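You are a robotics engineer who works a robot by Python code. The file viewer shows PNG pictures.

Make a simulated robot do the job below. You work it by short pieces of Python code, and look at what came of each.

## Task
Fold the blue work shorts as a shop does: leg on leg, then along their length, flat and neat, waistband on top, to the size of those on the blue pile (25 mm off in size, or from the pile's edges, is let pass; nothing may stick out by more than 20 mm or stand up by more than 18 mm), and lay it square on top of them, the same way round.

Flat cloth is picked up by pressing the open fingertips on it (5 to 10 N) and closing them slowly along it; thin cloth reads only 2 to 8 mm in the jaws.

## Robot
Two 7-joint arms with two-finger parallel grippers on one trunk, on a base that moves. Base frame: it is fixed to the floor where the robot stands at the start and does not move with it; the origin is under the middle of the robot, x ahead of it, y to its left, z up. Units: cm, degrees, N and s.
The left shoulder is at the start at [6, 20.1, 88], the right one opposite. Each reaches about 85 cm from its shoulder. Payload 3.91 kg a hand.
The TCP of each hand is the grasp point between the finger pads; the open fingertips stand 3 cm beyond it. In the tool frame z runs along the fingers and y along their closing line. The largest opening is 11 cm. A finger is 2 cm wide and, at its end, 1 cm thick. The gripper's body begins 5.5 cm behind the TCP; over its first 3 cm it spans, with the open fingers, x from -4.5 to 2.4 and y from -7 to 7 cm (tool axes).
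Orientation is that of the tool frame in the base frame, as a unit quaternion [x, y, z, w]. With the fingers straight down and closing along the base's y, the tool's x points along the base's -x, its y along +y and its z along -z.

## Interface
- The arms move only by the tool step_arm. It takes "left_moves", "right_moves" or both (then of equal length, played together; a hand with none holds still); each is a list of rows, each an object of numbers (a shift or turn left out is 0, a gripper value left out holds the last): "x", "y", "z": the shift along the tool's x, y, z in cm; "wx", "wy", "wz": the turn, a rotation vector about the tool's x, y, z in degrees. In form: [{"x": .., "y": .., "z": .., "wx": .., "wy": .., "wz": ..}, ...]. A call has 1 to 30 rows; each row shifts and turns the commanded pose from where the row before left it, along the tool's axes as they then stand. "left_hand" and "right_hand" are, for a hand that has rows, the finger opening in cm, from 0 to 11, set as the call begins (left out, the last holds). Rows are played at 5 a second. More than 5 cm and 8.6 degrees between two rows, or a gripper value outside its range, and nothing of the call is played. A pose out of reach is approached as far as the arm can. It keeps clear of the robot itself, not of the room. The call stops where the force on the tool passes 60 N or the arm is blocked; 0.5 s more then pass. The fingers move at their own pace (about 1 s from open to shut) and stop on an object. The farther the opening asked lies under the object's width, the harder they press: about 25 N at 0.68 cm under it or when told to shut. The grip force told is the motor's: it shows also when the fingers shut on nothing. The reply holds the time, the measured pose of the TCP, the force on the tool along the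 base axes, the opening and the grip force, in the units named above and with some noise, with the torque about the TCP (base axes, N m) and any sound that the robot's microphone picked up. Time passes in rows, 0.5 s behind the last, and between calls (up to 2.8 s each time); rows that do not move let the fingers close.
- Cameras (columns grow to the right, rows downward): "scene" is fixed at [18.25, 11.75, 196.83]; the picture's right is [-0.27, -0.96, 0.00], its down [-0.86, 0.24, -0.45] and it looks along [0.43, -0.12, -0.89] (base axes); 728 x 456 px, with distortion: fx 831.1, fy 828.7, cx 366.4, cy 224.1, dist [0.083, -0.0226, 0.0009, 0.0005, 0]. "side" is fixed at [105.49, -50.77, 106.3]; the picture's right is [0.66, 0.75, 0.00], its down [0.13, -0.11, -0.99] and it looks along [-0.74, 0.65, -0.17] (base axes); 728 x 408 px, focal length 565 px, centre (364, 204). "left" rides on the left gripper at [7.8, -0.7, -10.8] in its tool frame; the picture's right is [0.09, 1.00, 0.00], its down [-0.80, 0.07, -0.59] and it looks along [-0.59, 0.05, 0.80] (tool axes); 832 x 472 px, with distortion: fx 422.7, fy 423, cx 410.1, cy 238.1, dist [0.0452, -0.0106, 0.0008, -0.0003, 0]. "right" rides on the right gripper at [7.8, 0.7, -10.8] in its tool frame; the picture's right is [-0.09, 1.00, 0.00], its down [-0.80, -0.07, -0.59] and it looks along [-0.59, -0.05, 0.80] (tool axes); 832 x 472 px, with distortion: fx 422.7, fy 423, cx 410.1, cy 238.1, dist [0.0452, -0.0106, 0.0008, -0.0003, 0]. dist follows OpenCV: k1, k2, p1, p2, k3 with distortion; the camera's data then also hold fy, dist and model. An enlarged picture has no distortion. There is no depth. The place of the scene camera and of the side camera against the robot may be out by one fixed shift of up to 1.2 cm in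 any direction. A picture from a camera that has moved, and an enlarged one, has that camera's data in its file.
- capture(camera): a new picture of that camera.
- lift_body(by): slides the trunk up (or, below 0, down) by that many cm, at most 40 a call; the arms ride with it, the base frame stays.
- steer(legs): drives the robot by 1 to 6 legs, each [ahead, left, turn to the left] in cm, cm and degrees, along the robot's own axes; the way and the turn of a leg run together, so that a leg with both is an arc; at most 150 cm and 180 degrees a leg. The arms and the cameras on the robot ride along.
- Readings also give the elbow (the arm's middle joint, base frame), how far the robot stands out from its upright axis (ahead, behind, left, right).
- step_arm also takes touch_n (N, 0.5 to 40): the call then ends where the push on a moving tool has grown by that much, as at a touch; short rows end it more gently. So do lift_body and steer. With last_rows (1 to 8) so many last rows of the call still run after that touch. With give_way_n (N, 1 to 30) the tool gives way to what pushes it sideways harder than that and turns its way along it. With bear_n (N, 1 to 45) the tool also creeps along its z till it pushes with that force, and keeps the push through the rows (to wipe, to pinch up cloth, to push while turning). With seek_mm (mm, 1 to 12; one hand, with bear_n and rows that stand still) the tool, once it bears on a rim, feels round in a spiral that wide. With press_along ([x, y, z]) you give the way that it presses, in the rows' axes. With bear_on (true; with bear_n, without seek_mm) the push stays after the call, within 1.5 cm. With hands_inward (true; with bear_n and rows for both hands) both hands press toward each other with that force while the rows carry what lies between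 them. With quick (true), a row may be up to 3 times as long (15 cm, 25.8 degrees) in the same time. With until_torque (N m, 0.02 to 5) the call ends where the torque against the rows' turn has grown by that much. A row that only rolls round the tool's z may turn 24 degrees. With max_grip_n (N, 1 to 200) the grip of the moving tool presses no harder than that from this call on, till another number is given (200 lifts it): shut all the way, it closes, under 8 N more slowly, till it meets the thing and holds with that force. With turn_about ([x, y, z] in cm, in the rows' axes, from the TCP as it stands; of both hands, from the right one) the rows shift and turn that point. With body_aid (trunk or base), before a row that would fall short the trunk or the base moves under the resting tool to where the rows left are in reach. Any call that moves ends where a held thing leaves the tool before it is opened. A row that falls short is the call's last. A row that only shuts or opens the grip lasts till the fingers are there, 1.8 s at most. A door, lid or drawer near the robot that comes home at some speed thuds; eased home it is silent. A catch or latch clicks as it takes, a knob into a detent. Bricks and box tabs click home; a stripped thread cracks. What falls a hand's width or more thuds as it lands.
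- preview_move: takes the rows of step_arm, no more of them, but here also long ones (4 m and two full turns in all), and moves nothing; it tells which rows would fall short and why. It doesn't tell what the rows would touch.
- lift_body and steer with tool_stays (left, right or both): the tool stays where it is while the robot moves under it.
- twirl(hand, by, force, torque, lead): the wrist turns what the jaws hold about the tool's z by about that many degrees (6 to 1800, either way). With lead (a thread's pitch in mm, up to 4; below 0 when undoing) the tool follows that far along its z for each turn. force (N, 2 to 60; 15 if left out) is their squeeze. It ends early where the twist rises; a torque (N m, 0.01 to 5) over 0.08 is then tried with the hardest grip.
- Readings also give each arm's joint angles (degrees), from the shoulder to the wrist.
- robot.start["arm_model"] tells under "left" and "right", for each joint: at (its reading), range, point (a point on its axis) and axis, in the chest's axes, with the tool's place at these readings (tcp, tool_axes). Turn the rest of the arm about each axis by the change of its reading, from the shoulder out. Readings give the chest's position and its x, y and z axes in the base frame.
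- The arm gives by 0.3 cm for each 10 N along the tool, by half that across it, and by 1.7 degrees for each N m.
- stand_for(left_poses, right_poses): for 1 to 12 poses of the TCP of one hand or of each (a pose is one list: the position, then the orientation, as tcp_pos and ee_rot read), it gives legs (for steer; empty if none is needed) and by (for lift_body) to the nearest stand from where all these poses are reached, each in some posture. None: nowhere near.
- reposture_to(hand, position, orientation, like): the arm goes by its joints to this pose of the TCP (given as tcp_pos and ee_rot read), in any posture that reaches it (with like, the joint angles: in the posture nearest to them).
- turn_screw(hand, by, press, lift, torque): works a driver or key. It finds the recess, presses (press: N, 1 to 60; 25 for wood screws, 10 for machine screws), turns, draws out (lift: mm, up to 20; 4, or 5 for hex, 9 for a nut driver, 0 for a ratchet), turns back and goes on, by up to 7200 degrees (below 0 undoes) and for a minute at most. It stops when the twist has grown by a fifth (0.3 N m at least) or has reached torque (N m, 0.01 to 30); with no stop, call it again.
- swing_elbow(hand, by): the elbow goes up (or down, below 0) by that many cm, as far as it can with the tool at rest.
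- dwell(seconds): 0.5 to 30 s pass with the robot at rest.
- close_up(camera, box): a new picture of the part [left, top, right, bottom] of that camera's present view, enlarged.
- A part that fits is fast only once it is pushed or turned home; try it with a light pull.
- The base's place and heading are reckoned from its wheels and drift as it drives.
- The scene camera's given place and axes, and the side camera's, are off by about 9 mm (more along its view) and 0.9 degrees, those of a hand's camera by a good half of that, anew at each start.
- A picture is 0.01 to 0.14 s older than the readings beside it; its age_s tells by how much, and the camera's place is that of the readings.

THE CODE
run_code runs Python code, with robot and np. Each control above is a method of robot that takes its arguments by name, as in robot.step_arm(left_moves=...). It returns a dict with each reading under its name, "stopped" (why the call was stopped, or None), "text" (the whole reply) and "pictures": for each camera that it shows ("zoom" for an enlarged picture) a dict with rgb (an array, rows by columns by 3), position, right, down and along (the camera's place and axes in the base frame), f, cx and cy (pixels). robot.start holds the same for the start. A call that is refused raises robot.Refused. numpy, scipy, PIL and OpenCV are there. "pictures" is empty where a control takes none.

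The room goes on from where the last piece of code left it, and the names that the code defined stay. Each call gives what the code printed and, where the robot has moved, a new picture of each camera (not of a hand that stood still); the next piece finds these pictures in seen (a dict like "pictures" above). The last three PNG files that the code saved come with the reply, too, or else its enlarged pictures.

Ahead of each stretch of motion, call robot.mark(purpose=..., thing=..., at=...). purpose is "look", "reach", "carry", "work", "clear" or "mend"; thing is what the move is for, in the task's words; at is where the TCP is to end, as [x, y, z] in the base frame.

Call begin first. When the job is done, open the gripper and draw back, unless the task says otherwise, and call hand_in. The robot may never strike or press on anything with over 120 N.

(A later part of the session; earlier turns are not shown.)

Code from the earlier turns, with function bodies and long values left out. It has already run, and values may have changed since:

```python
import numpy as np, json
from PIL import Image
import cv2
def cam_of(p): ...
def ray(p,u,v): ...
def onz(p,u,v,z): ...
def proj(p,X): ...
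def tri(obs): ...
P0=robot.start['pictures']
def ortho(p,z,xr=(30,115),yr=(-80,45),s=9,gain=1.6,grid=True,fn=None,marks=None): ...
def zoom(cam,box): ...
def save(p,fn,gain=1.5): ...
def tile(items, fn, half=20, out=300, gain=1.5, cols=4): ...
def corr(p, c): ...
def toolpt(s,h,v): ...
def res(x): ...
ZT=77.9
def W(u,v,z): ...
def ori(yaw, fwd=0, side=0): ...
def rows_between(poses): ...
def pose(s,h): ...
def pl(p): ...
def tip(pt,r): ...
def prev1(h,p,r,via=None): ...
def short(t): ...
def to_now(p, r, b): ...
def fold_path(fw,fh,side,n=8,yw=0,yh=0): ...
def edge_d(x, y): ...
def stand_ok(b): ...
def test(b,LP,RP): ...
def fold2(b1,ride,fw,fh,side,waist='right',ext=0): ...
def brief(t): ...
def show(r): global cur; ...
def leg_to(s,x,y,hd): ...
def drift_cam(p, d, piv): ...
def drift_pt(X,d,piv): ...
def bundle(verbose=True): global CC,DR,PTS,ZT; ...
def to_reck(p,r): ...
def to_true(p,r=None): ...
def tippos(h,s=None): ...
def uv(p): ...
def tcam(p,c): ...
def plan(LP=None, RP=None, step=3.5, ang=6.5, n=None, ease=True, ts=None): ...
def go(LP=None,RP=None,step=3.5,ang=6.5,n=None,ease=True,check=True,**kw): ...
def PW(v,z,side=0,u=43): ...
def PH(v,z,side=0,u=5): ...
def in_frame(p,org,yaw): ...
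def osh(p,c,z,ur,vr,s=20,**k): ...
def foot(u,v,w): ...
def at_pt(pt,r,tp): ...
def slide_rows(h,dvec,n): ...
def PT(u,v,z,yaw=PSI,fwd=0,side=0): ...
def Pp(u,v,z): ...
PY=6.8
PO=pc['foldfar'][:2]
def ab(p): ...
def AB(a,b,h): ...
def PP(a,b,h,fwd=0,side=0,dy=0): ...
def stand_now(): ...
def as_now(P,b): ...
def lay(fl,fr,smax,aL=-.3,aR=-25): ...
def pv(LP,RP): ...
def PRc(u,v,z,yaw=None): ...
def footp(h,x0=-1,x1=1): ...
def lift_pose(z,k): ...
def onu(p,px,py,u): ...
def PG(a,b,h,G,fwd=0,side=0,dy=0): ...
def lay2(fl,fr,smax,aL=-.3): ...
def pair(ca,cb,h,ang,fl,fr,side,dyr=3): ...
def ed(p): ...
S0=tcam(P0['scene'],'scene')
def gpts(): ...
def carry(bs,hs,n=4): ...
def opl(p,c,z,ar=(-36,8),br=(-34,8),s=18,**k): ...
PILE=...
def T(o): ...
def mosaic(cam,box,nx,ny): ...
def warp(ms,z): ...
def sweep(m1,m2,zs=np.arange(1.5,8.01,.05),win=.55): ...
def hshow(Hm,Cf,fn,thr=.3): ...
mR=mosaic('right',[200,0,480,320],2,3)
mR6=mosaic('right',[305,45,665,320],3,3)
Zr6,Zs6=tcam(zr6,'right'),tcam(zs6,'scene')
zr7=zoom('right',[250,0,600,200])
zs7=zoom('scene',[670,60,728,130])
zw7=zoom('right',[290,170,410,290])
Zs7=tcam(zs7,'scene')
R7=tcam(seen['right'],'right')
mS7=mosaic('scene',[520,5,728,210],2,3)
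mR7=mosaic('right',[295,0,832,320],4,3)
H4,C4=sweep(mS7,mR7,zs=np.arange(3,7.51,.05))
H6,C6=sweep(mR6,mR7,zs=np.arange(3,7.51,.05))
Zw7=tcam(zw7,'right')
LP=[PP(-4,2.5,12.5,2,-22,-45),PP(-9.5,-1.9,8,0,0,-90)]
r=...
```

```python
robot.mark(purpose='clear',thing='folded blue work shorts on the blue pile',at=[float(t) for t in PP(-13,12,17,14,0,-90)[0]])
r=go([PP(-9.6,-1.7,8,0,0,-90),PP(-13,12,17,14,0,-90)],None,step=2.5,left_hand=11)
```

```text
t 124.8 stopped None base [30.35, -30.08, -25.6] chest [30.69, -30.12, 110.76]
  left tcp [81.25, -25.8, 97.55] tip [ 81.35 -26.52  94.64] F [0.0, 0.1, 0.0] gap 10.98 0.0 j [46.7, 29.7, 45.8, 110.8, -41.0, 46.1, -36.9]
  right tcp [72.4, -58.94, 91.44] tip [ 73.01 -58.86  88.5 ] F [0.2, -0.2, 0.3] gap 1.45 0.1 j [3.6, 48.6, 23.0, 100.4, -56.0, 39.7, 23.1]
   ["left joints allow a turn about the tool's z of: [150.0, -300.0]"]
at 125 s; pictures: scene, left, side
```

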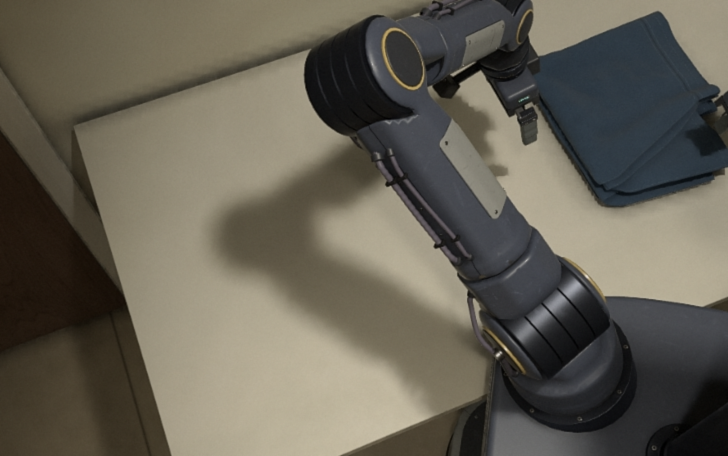

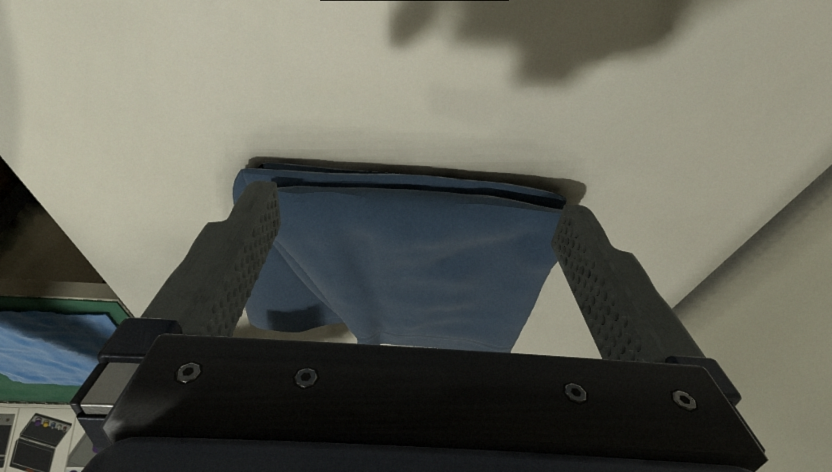

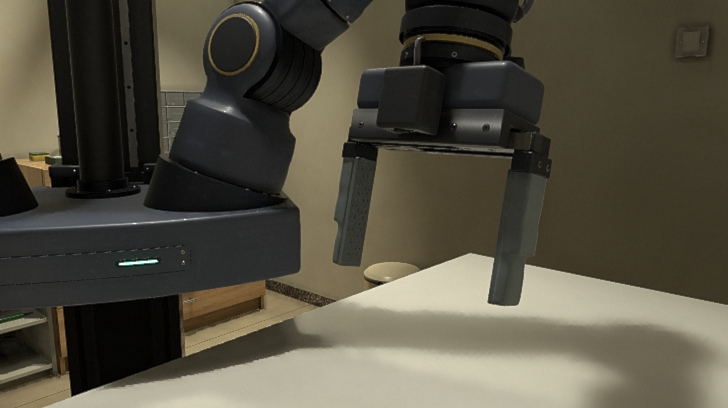

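```python
P8=dict(seen)
mS8=mosaic('scene',[520,5,728,210],2,3);mL8=mosaic('left',[150,30,700,340],4,3);mR8=mosaic('right',[295,0,832,320],4,3)
H7,C7=sweep(mL8,mR8,zs=np.arange(3,7.51,.05));H8,C8=sweep(mS8,mL8,zs=np.arange(3,7.51,.05))
hshow(H7,C7,'a.png',thr=.22);hshow(H8,C8,'b.png',thr=.22)
zl8=zoom('left',[150,30,700,340]);save(zl8,'c.png',2.2)
```

```text
at 125 s; pictures: a.png, b.png, c.png
```

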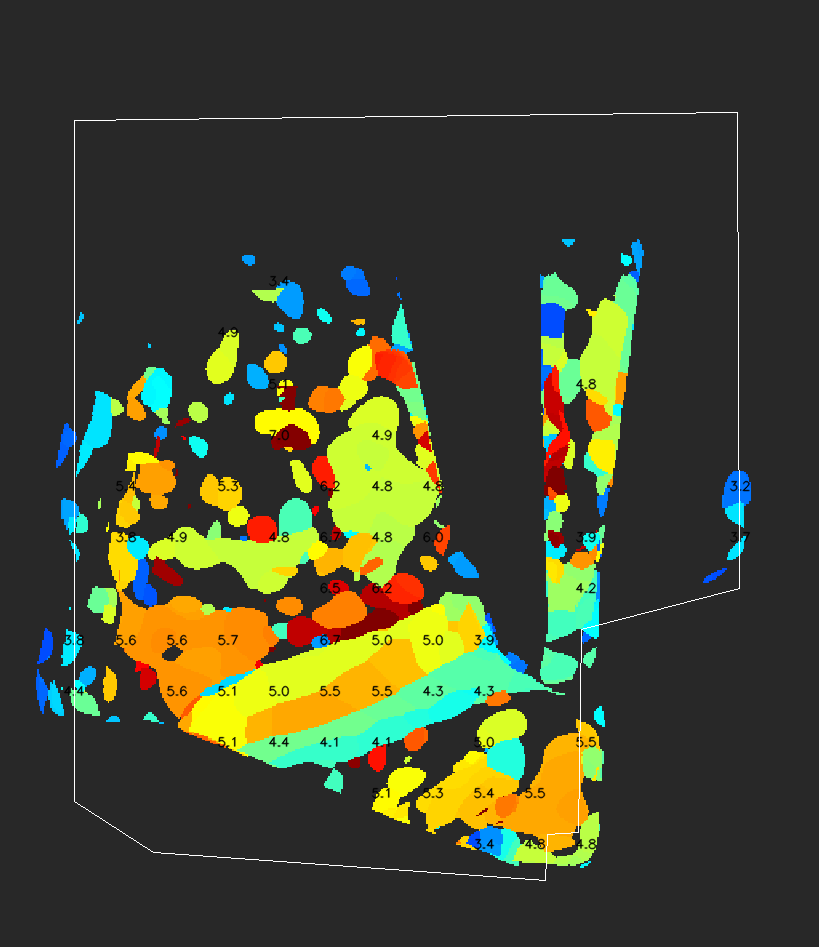

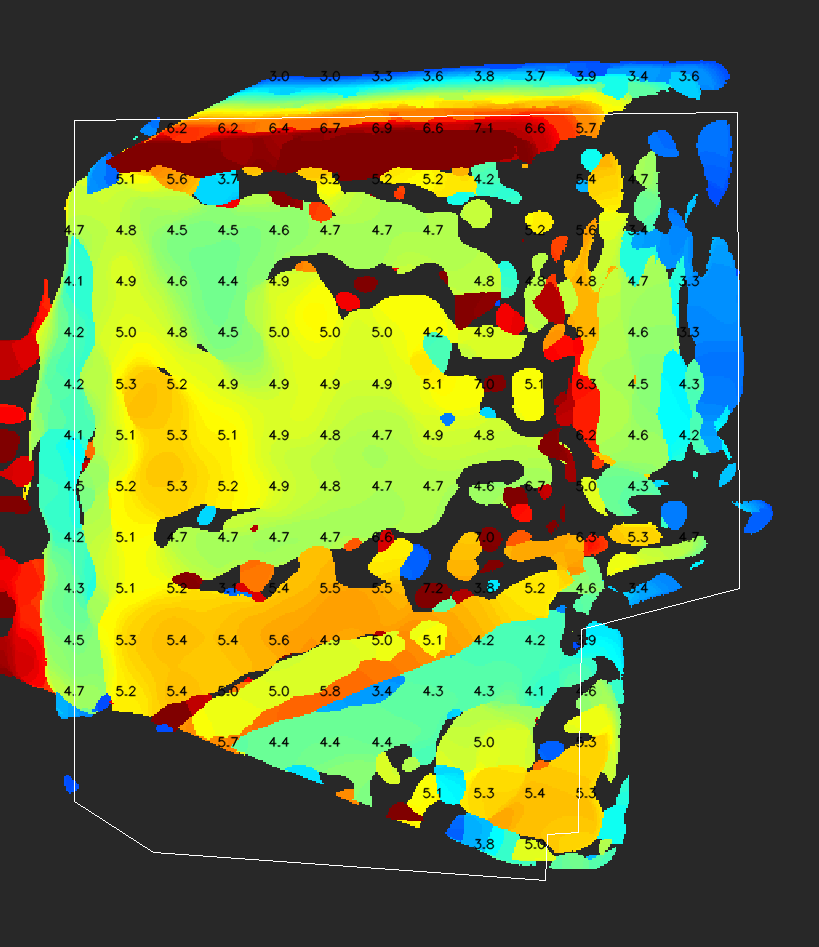

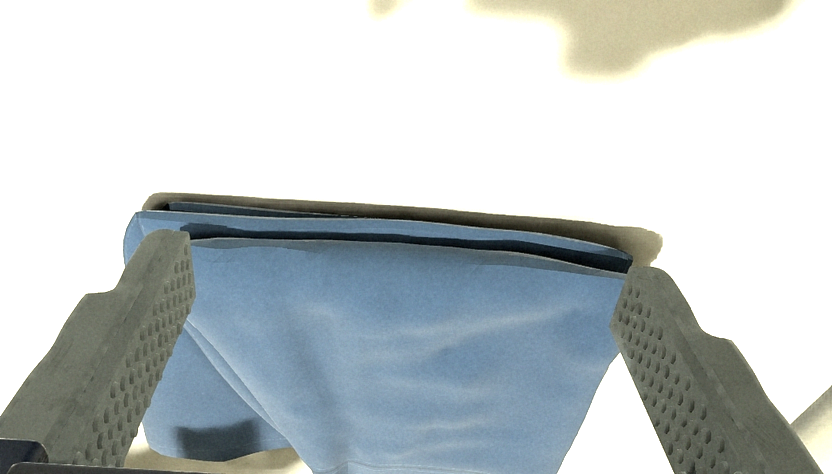

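```python
robot.mark(purpose='clear',thing='folded blue work shorts on the blue pile',at=[float(t) for t in PP(-39,-21,9,36,0)[0]])
r=go(None,[PP(-39,-21,9,36,0)],step=2.5,ang=5,right_hand=11)
if r:
    zr9=zoom('right',[290,90,700,320]);save(zr9,'a.png',2.6)
    zr10=zoom('right',[370,140,520,230]);save(zr10,'b.png',3.2)
```

```text
t 127.2 stopped None base [30.35, -30.07, -25.6] chest [30.63, -30.15, 110.82]
  left tcp [81.23, -25.87, 97.57] tip [ 81.33 -26.58  94.66] F [0.0, 0.2, 0.2] gap 10.98 0.1 j [46.5, 29.9, 45.7, 110.7, -41.2, 46.1, -36.8]
  right tcp [57.7, -62.63, 89.29] tip [ 59.45 -62.42  86.87] F [0.3, -0.2, 0.0] gap 11.0 0.0 j [47.0, 42.1, 37.5, 138.6, -152.4, 25.6, 90.7]
   ["right joints allow a turn about the tool's z of: [160.0, -270.0]"]
at 127 s; pictures: scene, right, side, a.png, b.png
```

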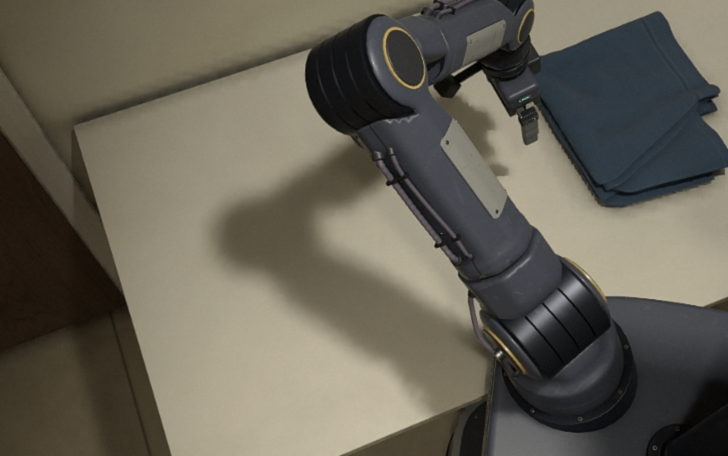

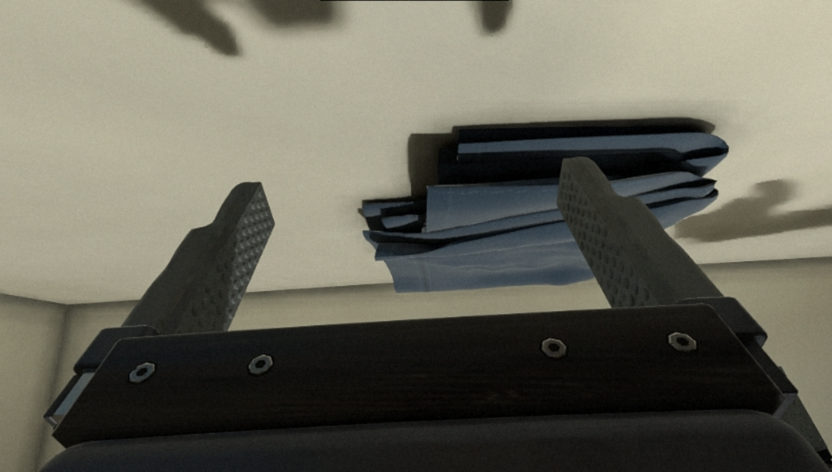

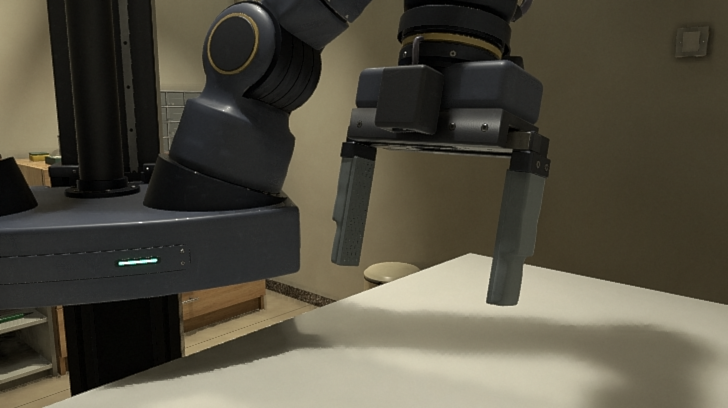

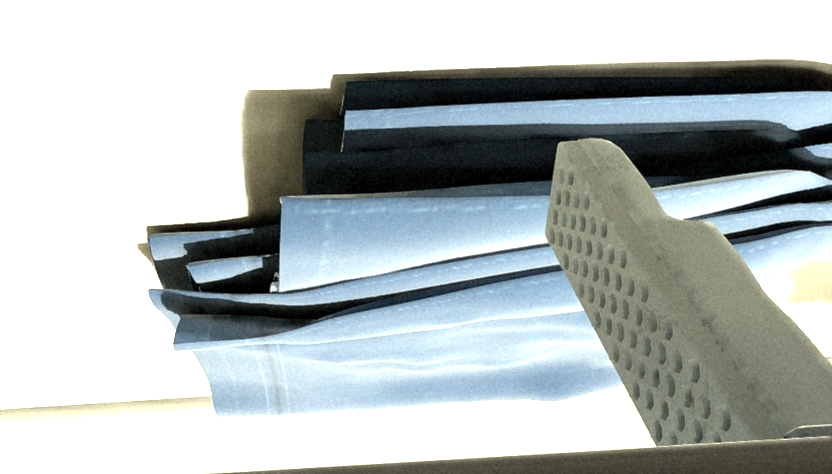

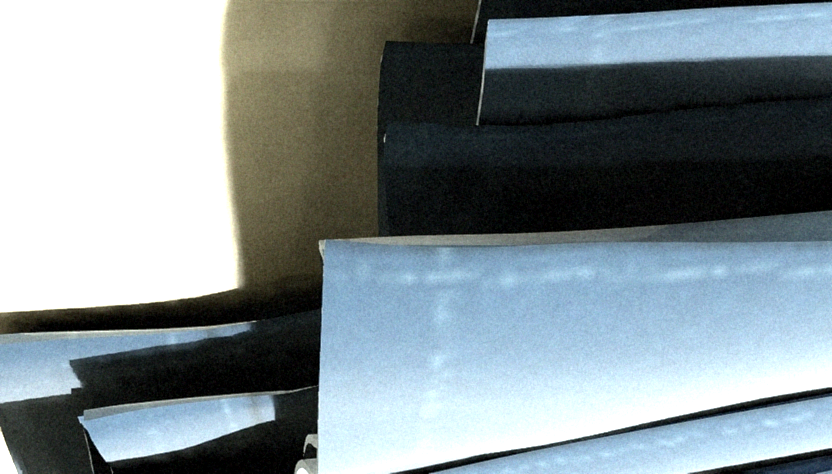

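```python
def gam(z,fn,g=.45,k=3.):
    ims=[zoom(*z)['rgb'].astype(float) for _ in range(3)];im=cv2.GaussianBlur(np.mean(ims,0),(0,0),1.3)
    Image.fromarray((np.clip(im*k/255,0,1)**g*255).astype('u1')).save(fn)
    return im
im=gam(('right',[400,120,580,222]),'a.png',.8,9)
im=gam(('right',[570,110,740,230]),'b.png',.6,3.5)
opl(zoom('scene',[480,0,728,230]),'scene',4.7,gain=2.4,fn='c.png',marks=[PILE])
R9=tcam(seen['right'],'right');Zr9=tcam(zr9,'right');S9=tcam(seen['scene'],'scene')
print('hem corner',T([(Zs6,690,373),(Zr9,281,197)]),'pile hem2',T([(Zs6,625,418),(Zr9,345,110)]))
print('far silhouette',[ab(onz(Zr9,u,v,ZT+z)).round(1) for u,v in((270,416),(450,401)) for z in(5.2,5.6,6)])
print('waist end',T([(Zs7,576,205),(Zr9,174,349)]))
print('pile corners now',ab(onz(S9,607,205,ZT+2)),'at start',ab(onz(S0,607,205,ZT+2)))
d=np.abs(seen['scene']['rgb'][195:212,595:640].astype(float)-P0['scene']['rgb'][195:212,595:640]).mean();print('pile near-edge picture change',d)
```

```text
hem corner (array([-29.57, -20.33,   4.51]), [0.04, 0.04]) pile hem2 (array([-29.48, -18.13,   1.68]), [0.05, 0.05])
far silhouette [array([  4.2, -22. ,   5.2]), array([  2. , -21.9,   5.6]), array([ -0.3, -21.9,   6. ]), array([  3. , -10.1,   5.2]), array([  0.8, -10.5,   5.6]), array([ -1.4, -10.9,   6. ])]
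waist end (array([-17.05, -25.47,   5.74]), [0.03, 0.03])
pile corners now [-27.22  -0.3    2.  ] at start [-27.22  -0.3    2.  ]
pile near-edge picture change 4.127233115468409
at 127 s; pictures: a.png, b.png, c.png
```

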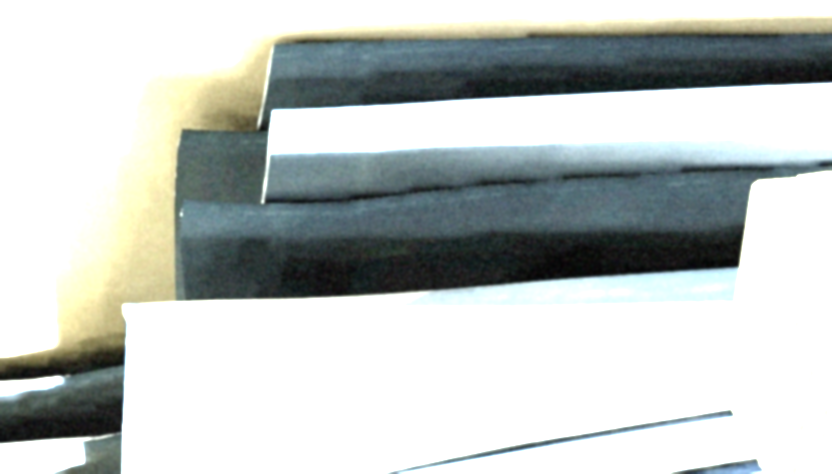

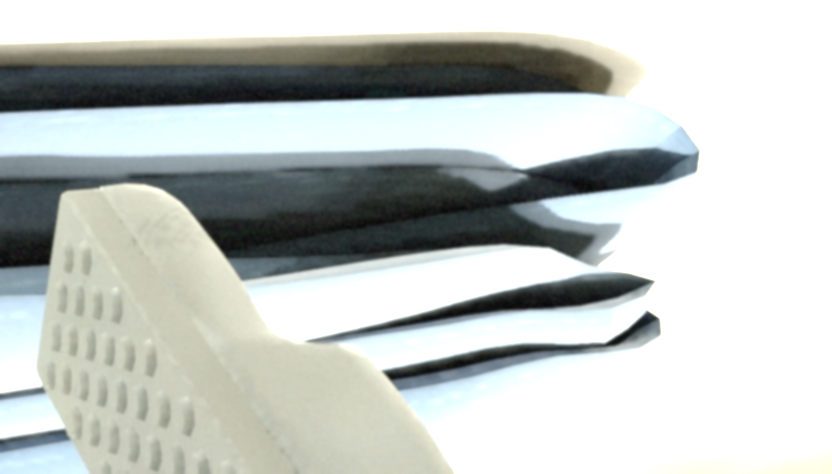

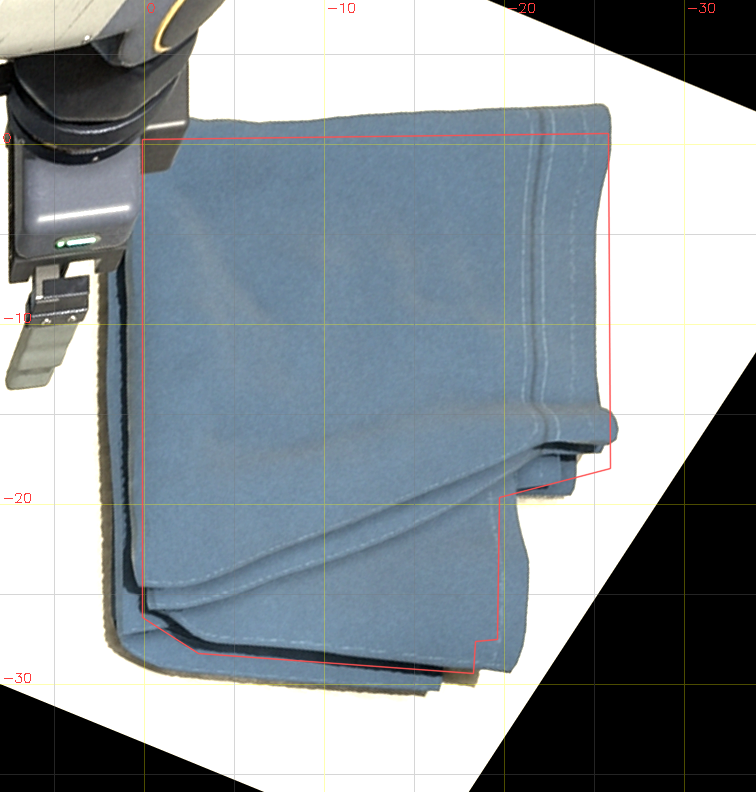

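```python
robot.mark(purpose='look',thing='bottom hem corner of the folded blue work shorts',at=[float(t) for t in PP(-29,-30.5,5,45,0,72)[0]])
for dy,fw in ((80,45),(72,45),(60,45)):
    e=np.array([np.cos(np.radians(dy)),np.sin(np.radians(dy))]);q=np.array([-25,-19])-12*e
    RP=[PP(-37,-29,9,40,0,dy/2),PP(q[0],q[1],5,fw,0,dy)]
    t=robot.preview_move(**plan(None,RP,step=2.5,ang=6))['text'];print(dy,q,brief(short(t)))
    if 'every row' in t: break
if 'every row' in t:
    r=go(None,RP,step=2.5,ang=6)
    im=gam(('right',[290,110,560,263]),'a.png',.6,4)
```

```text
80 [-27.08 -30.82] every row is in reach
t 130.8 stopped None base [30.35, -30.08, -25.6] chest [30.73, -30.17, 110.8]
  left tcp [81.22, -25.85, 97.57] tip [ 81.31 -26.56  94.66] F [-0.2, 0.0, 0.0] gap 10.98 0.1 j [46.7, 29.6, 45.8, 110.9, -41.1, 46.0, -36.8]
  right tcp [72.41, -72.86, 85.04] tip [ 72.52 -70.75  82.91] F [0.8, -0.5, -0.5] gap 11.0 0.1 j [7.7, 72.0, -21.5, 52.6, -144.4, -83.7, 39.0]
   ["right joints allow a turn about the tool's z of: [140.0, -220.0]"]
at 131 s; pictures: scene, right, side, a.png
```

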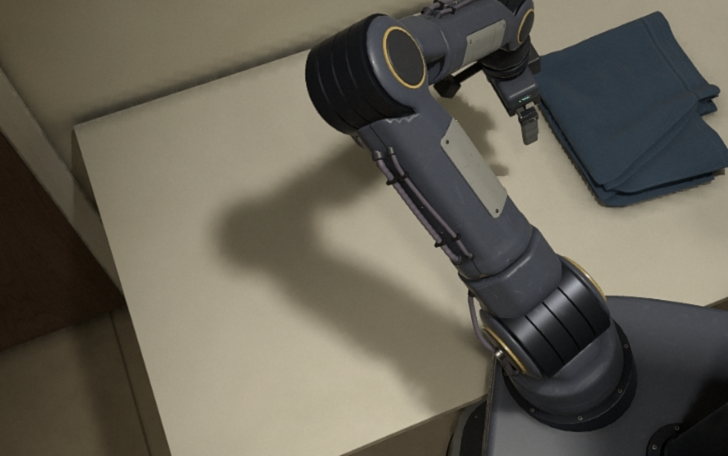

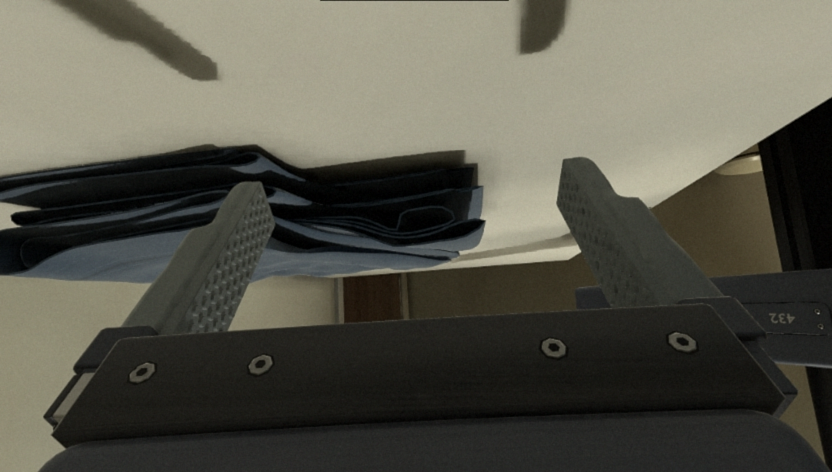

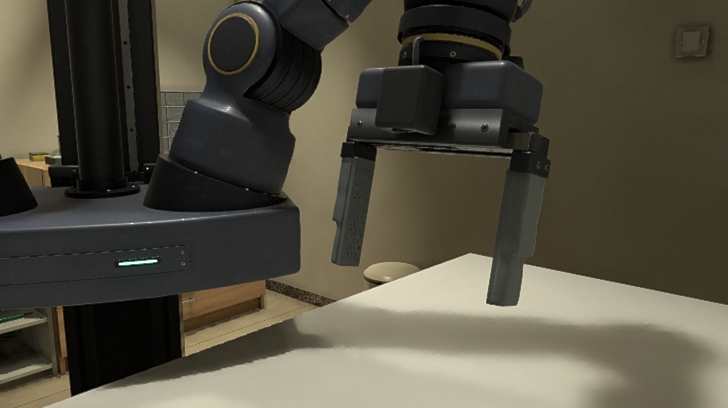

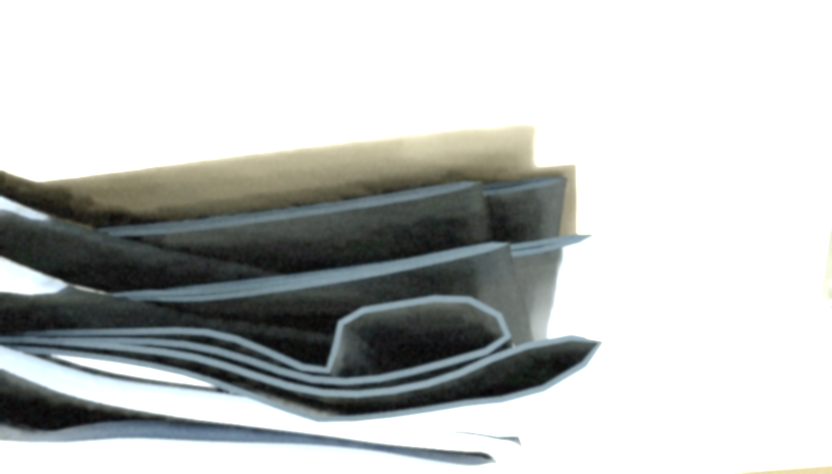

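```python
zA=zoom('right',[0,130,300,300]);zB=zoom('right',[230,140,510,299])
def flip(z,fn,g=.6,k=3.5): Image.fromarray((np.clip(cv2.GaussianBlur(z['rgb'].astype(float),(0,0),.8)*k/255,0,1)**g*255).astype('u1')[::-1,::-1]).save(fn)
flip(zA,'a.png');flip(zB,'b.png')
R10=tcam(seen['right'],'right')
def onb(p,u,v,b):
    q=in_frame(p,PO,PY);o,d=ray(q,u,v);X=o+d*(b-o[1])/d[1];return np.round([X[0],X[1],X[2]-ZT],2)
for n,u,v,b in [('tube outer',455,219.5,-19.5),('tube bottom',432,207,-19.5),('kink',396,229,-19.5),('upper hem top',400,245,-20.7),('upper corner',484,221,-20.3),('pile hem',455,188.5,-19.6),('waist centre top',15,273,-25.2),('waist end top',275,243,-25.5),('skyline',200,278,-3),('skyline',100,280,-21),('skyline',330,277,-3)]:
    print(n,onb(R10,u,v,b))
```

```text
tube outer [-27.45 -19.5    4.05]
tube bottom [-26.02 -19.5    3.06]
kink [-23.5  -19.5    4.26]
upper hem top [-24.   -20.7    5.53]
upper corner [-29.3  -20.3    4.49]
pile hem [-27.63 -19.6    2.04]
waist centre top [ -0.32 -25.2    5.58]
waist end top [-18.19 -25.5    5.45]
skyline [ 4.53 -3.    4.54]
skyline [ -1.9  -21.     5.98]
skyline [-11.59  -3.     5.72]
at 131 s; pictures: a.png, b.png
```

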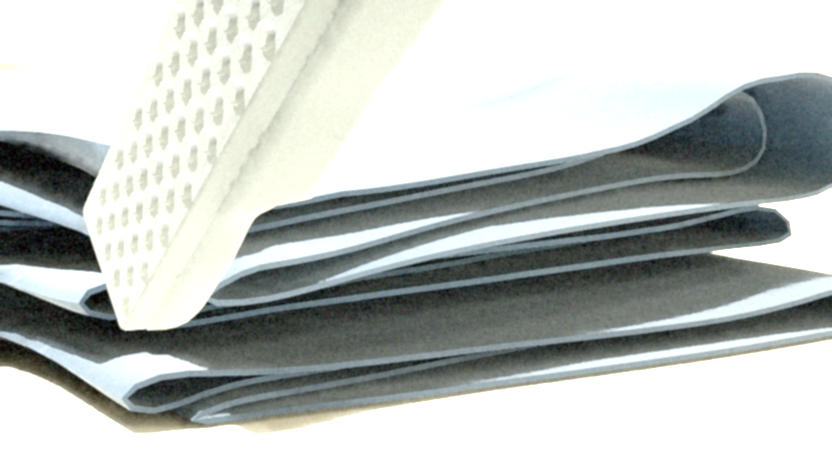

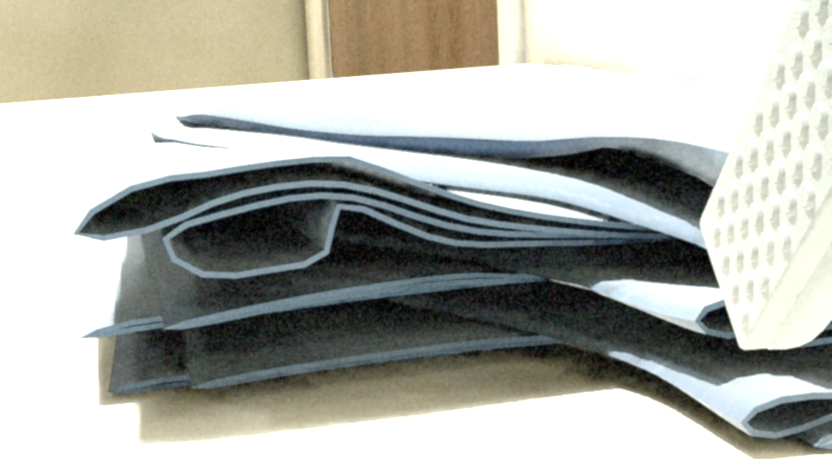

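```python
robot.mark(purpose='work',thing='press the hem corner of the folded blue work shorts flat',at=[float(t) for t in PP(-25.3,-17,3.6,12,0,85)[0]])
RP=[PP(-26.5,-25,8.3,32,0,82),PP(-25.2,-17,7.2,12,0,85)]
r=go(None,RP,step=2.2,ang=5,right_hand=1.2)
if r:
    r=go(None,[PP(-25.4,-17,4.0,12,0,85)],step=.9,touch_n=7)
    r=robot.step_arm(right_moves=[dict(z=0)]*7,bear_n=9);show(r);print(ab(tippos('right')))
    robot.mark(purpose='clear',thing='folded blue work shorts on the blue pile',at=[float(t) for t in PP(-30,-33,19,22,0,70)[0]])
    r=go(None,[PP(-25.5,-17.6,8,12,0,85),PP(-30,-33,19,22,0,70)],step=2.5,right_hand=11)
    opl(zoom('scene',[480,0,728,230]),'scene',4.7,gain=2.4,fn='c.png',marks=[PILE])
```

```text
t 133.0 stopped None base [30.35, -30.08, -25.6] chest [30.72, -30.07, 110.79]
  left tcp [81.26, -25.78, 97.56] tip [ 81.35 -26.49  94.65] F [-0.2, 0.3, 0.0] gap 10.98 0.0 j [46.6, 29.7, 45.8, 110.8, -41.1, 46.1, -36.8]
  right tcp [72.66, -57.41, 88.04] tip [ 72.66 -56.78  85.11] F [0.2, 0.0, -0.3] gap 1.22 0.1 j [-35.9, 63.3, -40.0, 88.5, -142.7, -49.7, 48.2]
   ["right joints allow a turn about the tool's z of: [140.0, -230.0]"]
t 134.8 stopped None base [30.35, -30.08, -25.6] chest [30.72, -30.1, 110.79]
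  left tcp [81.25, -25.8, 97.55] tip [ 81.34 -26.51  94.64] F [-0.1, 0.1, 0.0] gap 10.98 0.1 j [46.6, 29.7, 45.8, 110.8, -41.1, 46.1, -36.8]
  right tcp [72.55, -57.46, 84.83] tip [ 72.51 -56.84  81.9 ] F [0.1, 0.1, 0.2] gap 1.22 0.0 j [-33.9, 67.2, -38.7, 87.4, -141.2, -47.3, 47.0]
   ["right joints allow a turn about the tool's z of: [140.0, -230.0]"]
t 136.7 stopped None base [30.35, -30.08, -25.6] chest [30.71, -30.08, 110.79]
  left tcp [81.25, -25.79, 97.55] tip [ 81.34 -26.5   94.64] F [0.0, 0.1, -0.1] gap 10.98 0.0 j [46.6, 29.7, 45.8, 110.8, -41.1, 46.1, -36.8]
  right tcp [72.53, -57.19, 83.6] tip [ 72.49 -56.57  80.67] F [0.1, -0.2, 2.5] gap 1.22 0.3 j [-33.3, 68.7, -38.0, 87.2, -140.4, -45.9, 46.5]
   ["right joints allow a turn about the tool's z of: [140.0, -230.0]"]
[-25.35 -16.74   2.79]
t 140.3 stopped None base [30.35, -30.08, -25.6] chest [30.7, -30.14, 110.8]
  left tcp [81.23, -25.84, 97.57] tip [ 81.32 -26.55  94.66] F [0.0, 0.4, 0.0] gap 10.98 0.1 j [46.6, 29.7, 45.8, 110.8, -41.1, 46.1, -36.8]
  right tcp [69.51, -74.3, 99.52] tip [ 69.77 -73.2   96.74] F [0.5, -0.2, -0.1] gap 11.0 0.1 j [-18.1, 50.0, -47.4, 75.7, -143.9, -74.5, 47.2]
   ["right joints allow a turn about the tool's z of: [140.0, -230.0]"]
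at 140 s; pictures: scene, right, side, c.png
```

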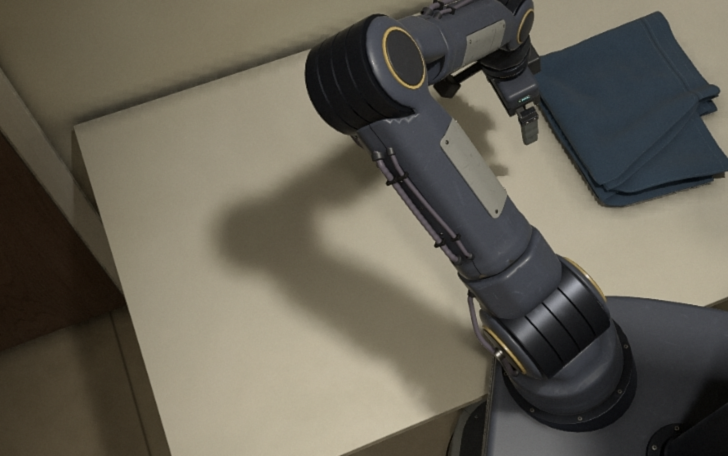

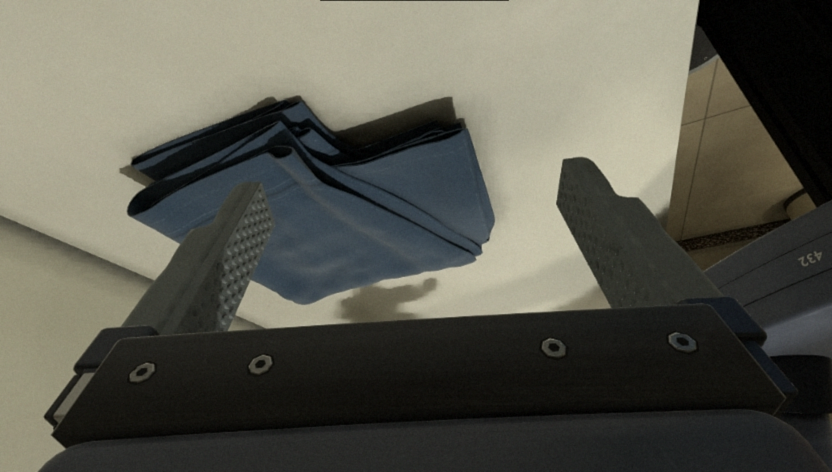

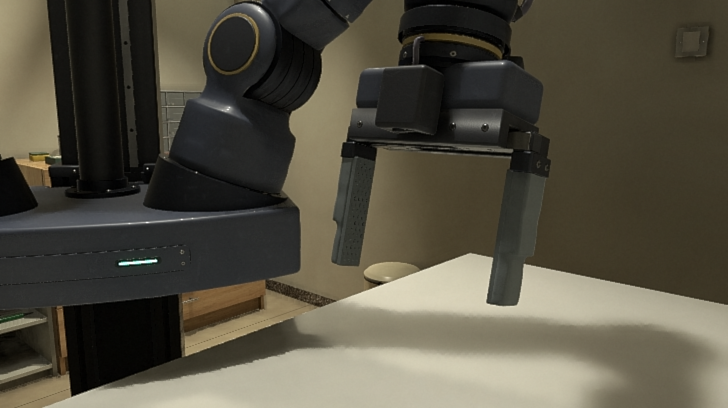

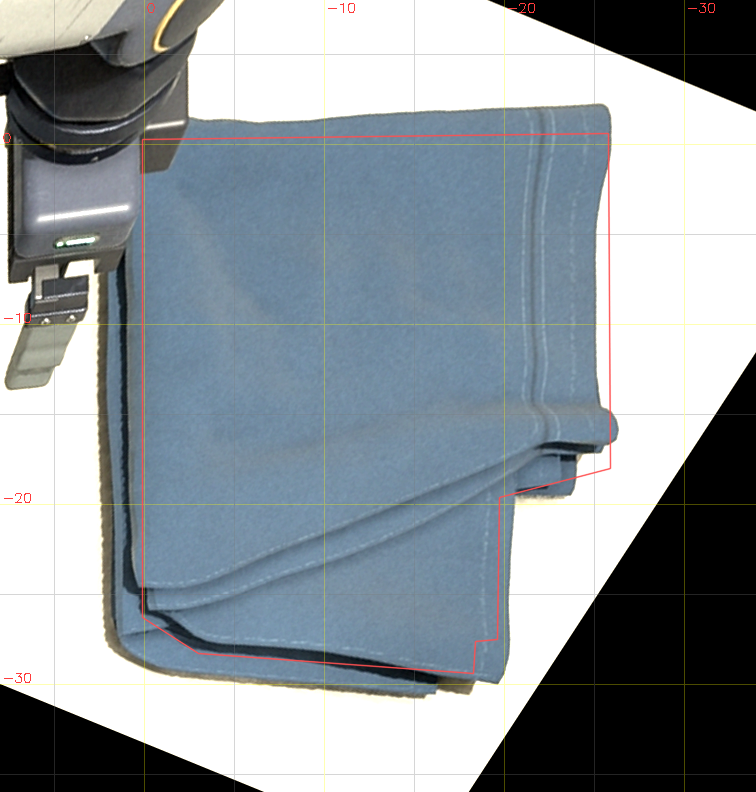

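```python
zf=zoom('right',[110,80,520,313]);save(zf,'a.png',2.4)
zsf=zoom('scene',[510,0,728,215]);save(zsf,'b.png',2.6)
mSf=mosaic('scene',[520,5,728,210],2,3);mRf=mosaic('right',[120,95,505,310],3,3)
Hf,Cf=sweep(mSf,mRf,zs=np.arange(2.5,7.51,.05));hshow(Hf,Cf,'c.png',thr=.25)
Rf=tcam(seen['right'],'right');Sf=tcam(seen['scene'],'scene')
print('hem corner',T([(Sf,724,174),(Rf,465,127)]),'waist far',T([(Sf,660,11.5),(Rf,129,213)]))
```

```text
hem corner (array([-29.56, -19.55,   2.7 ]), [0.07, 0.07]) waist far (array([  1.46, -25.41,   5.25]), [0.11, 0.11])
at 140 s; pictures: a.png, b.png, c.png
```

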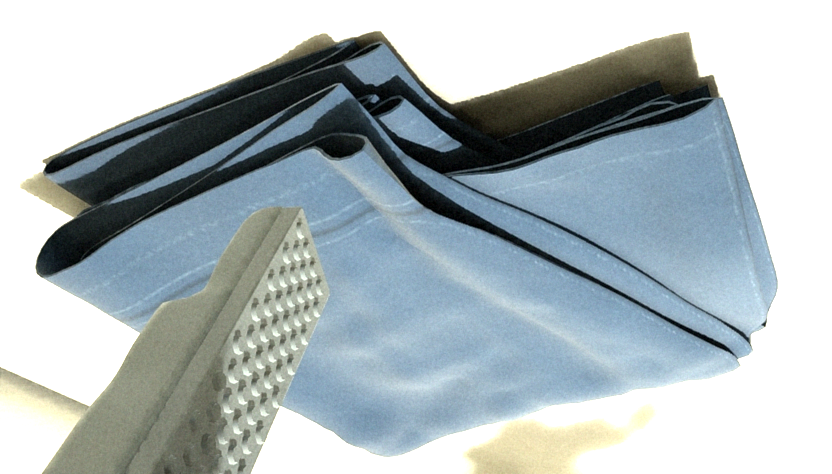

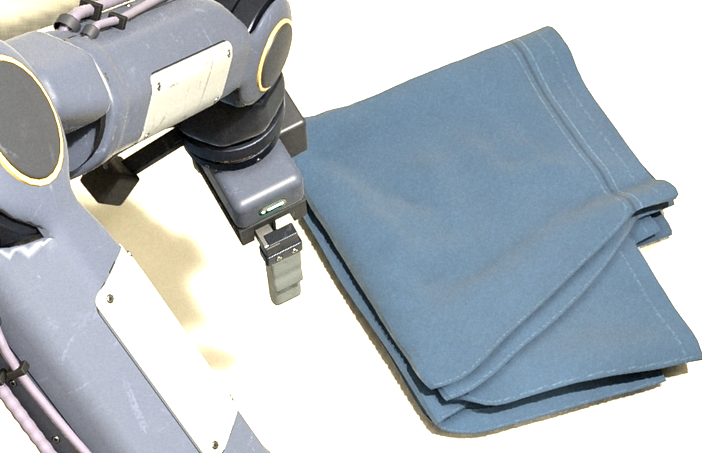

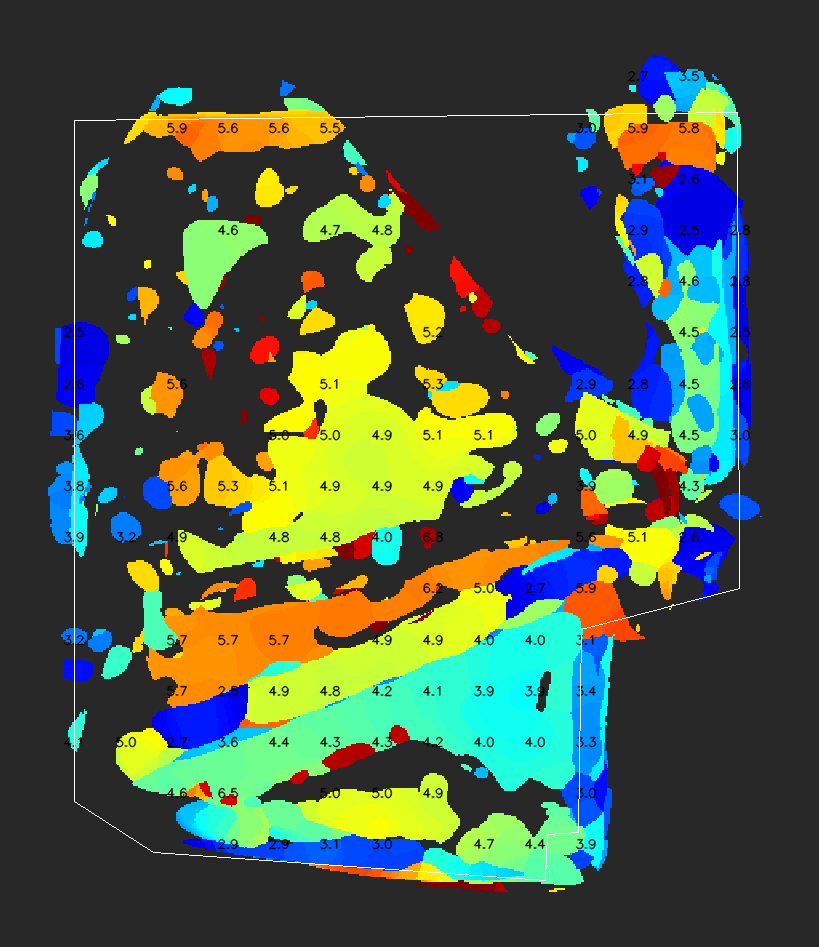

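Request:
hand_in()

```text
Handed in.
```

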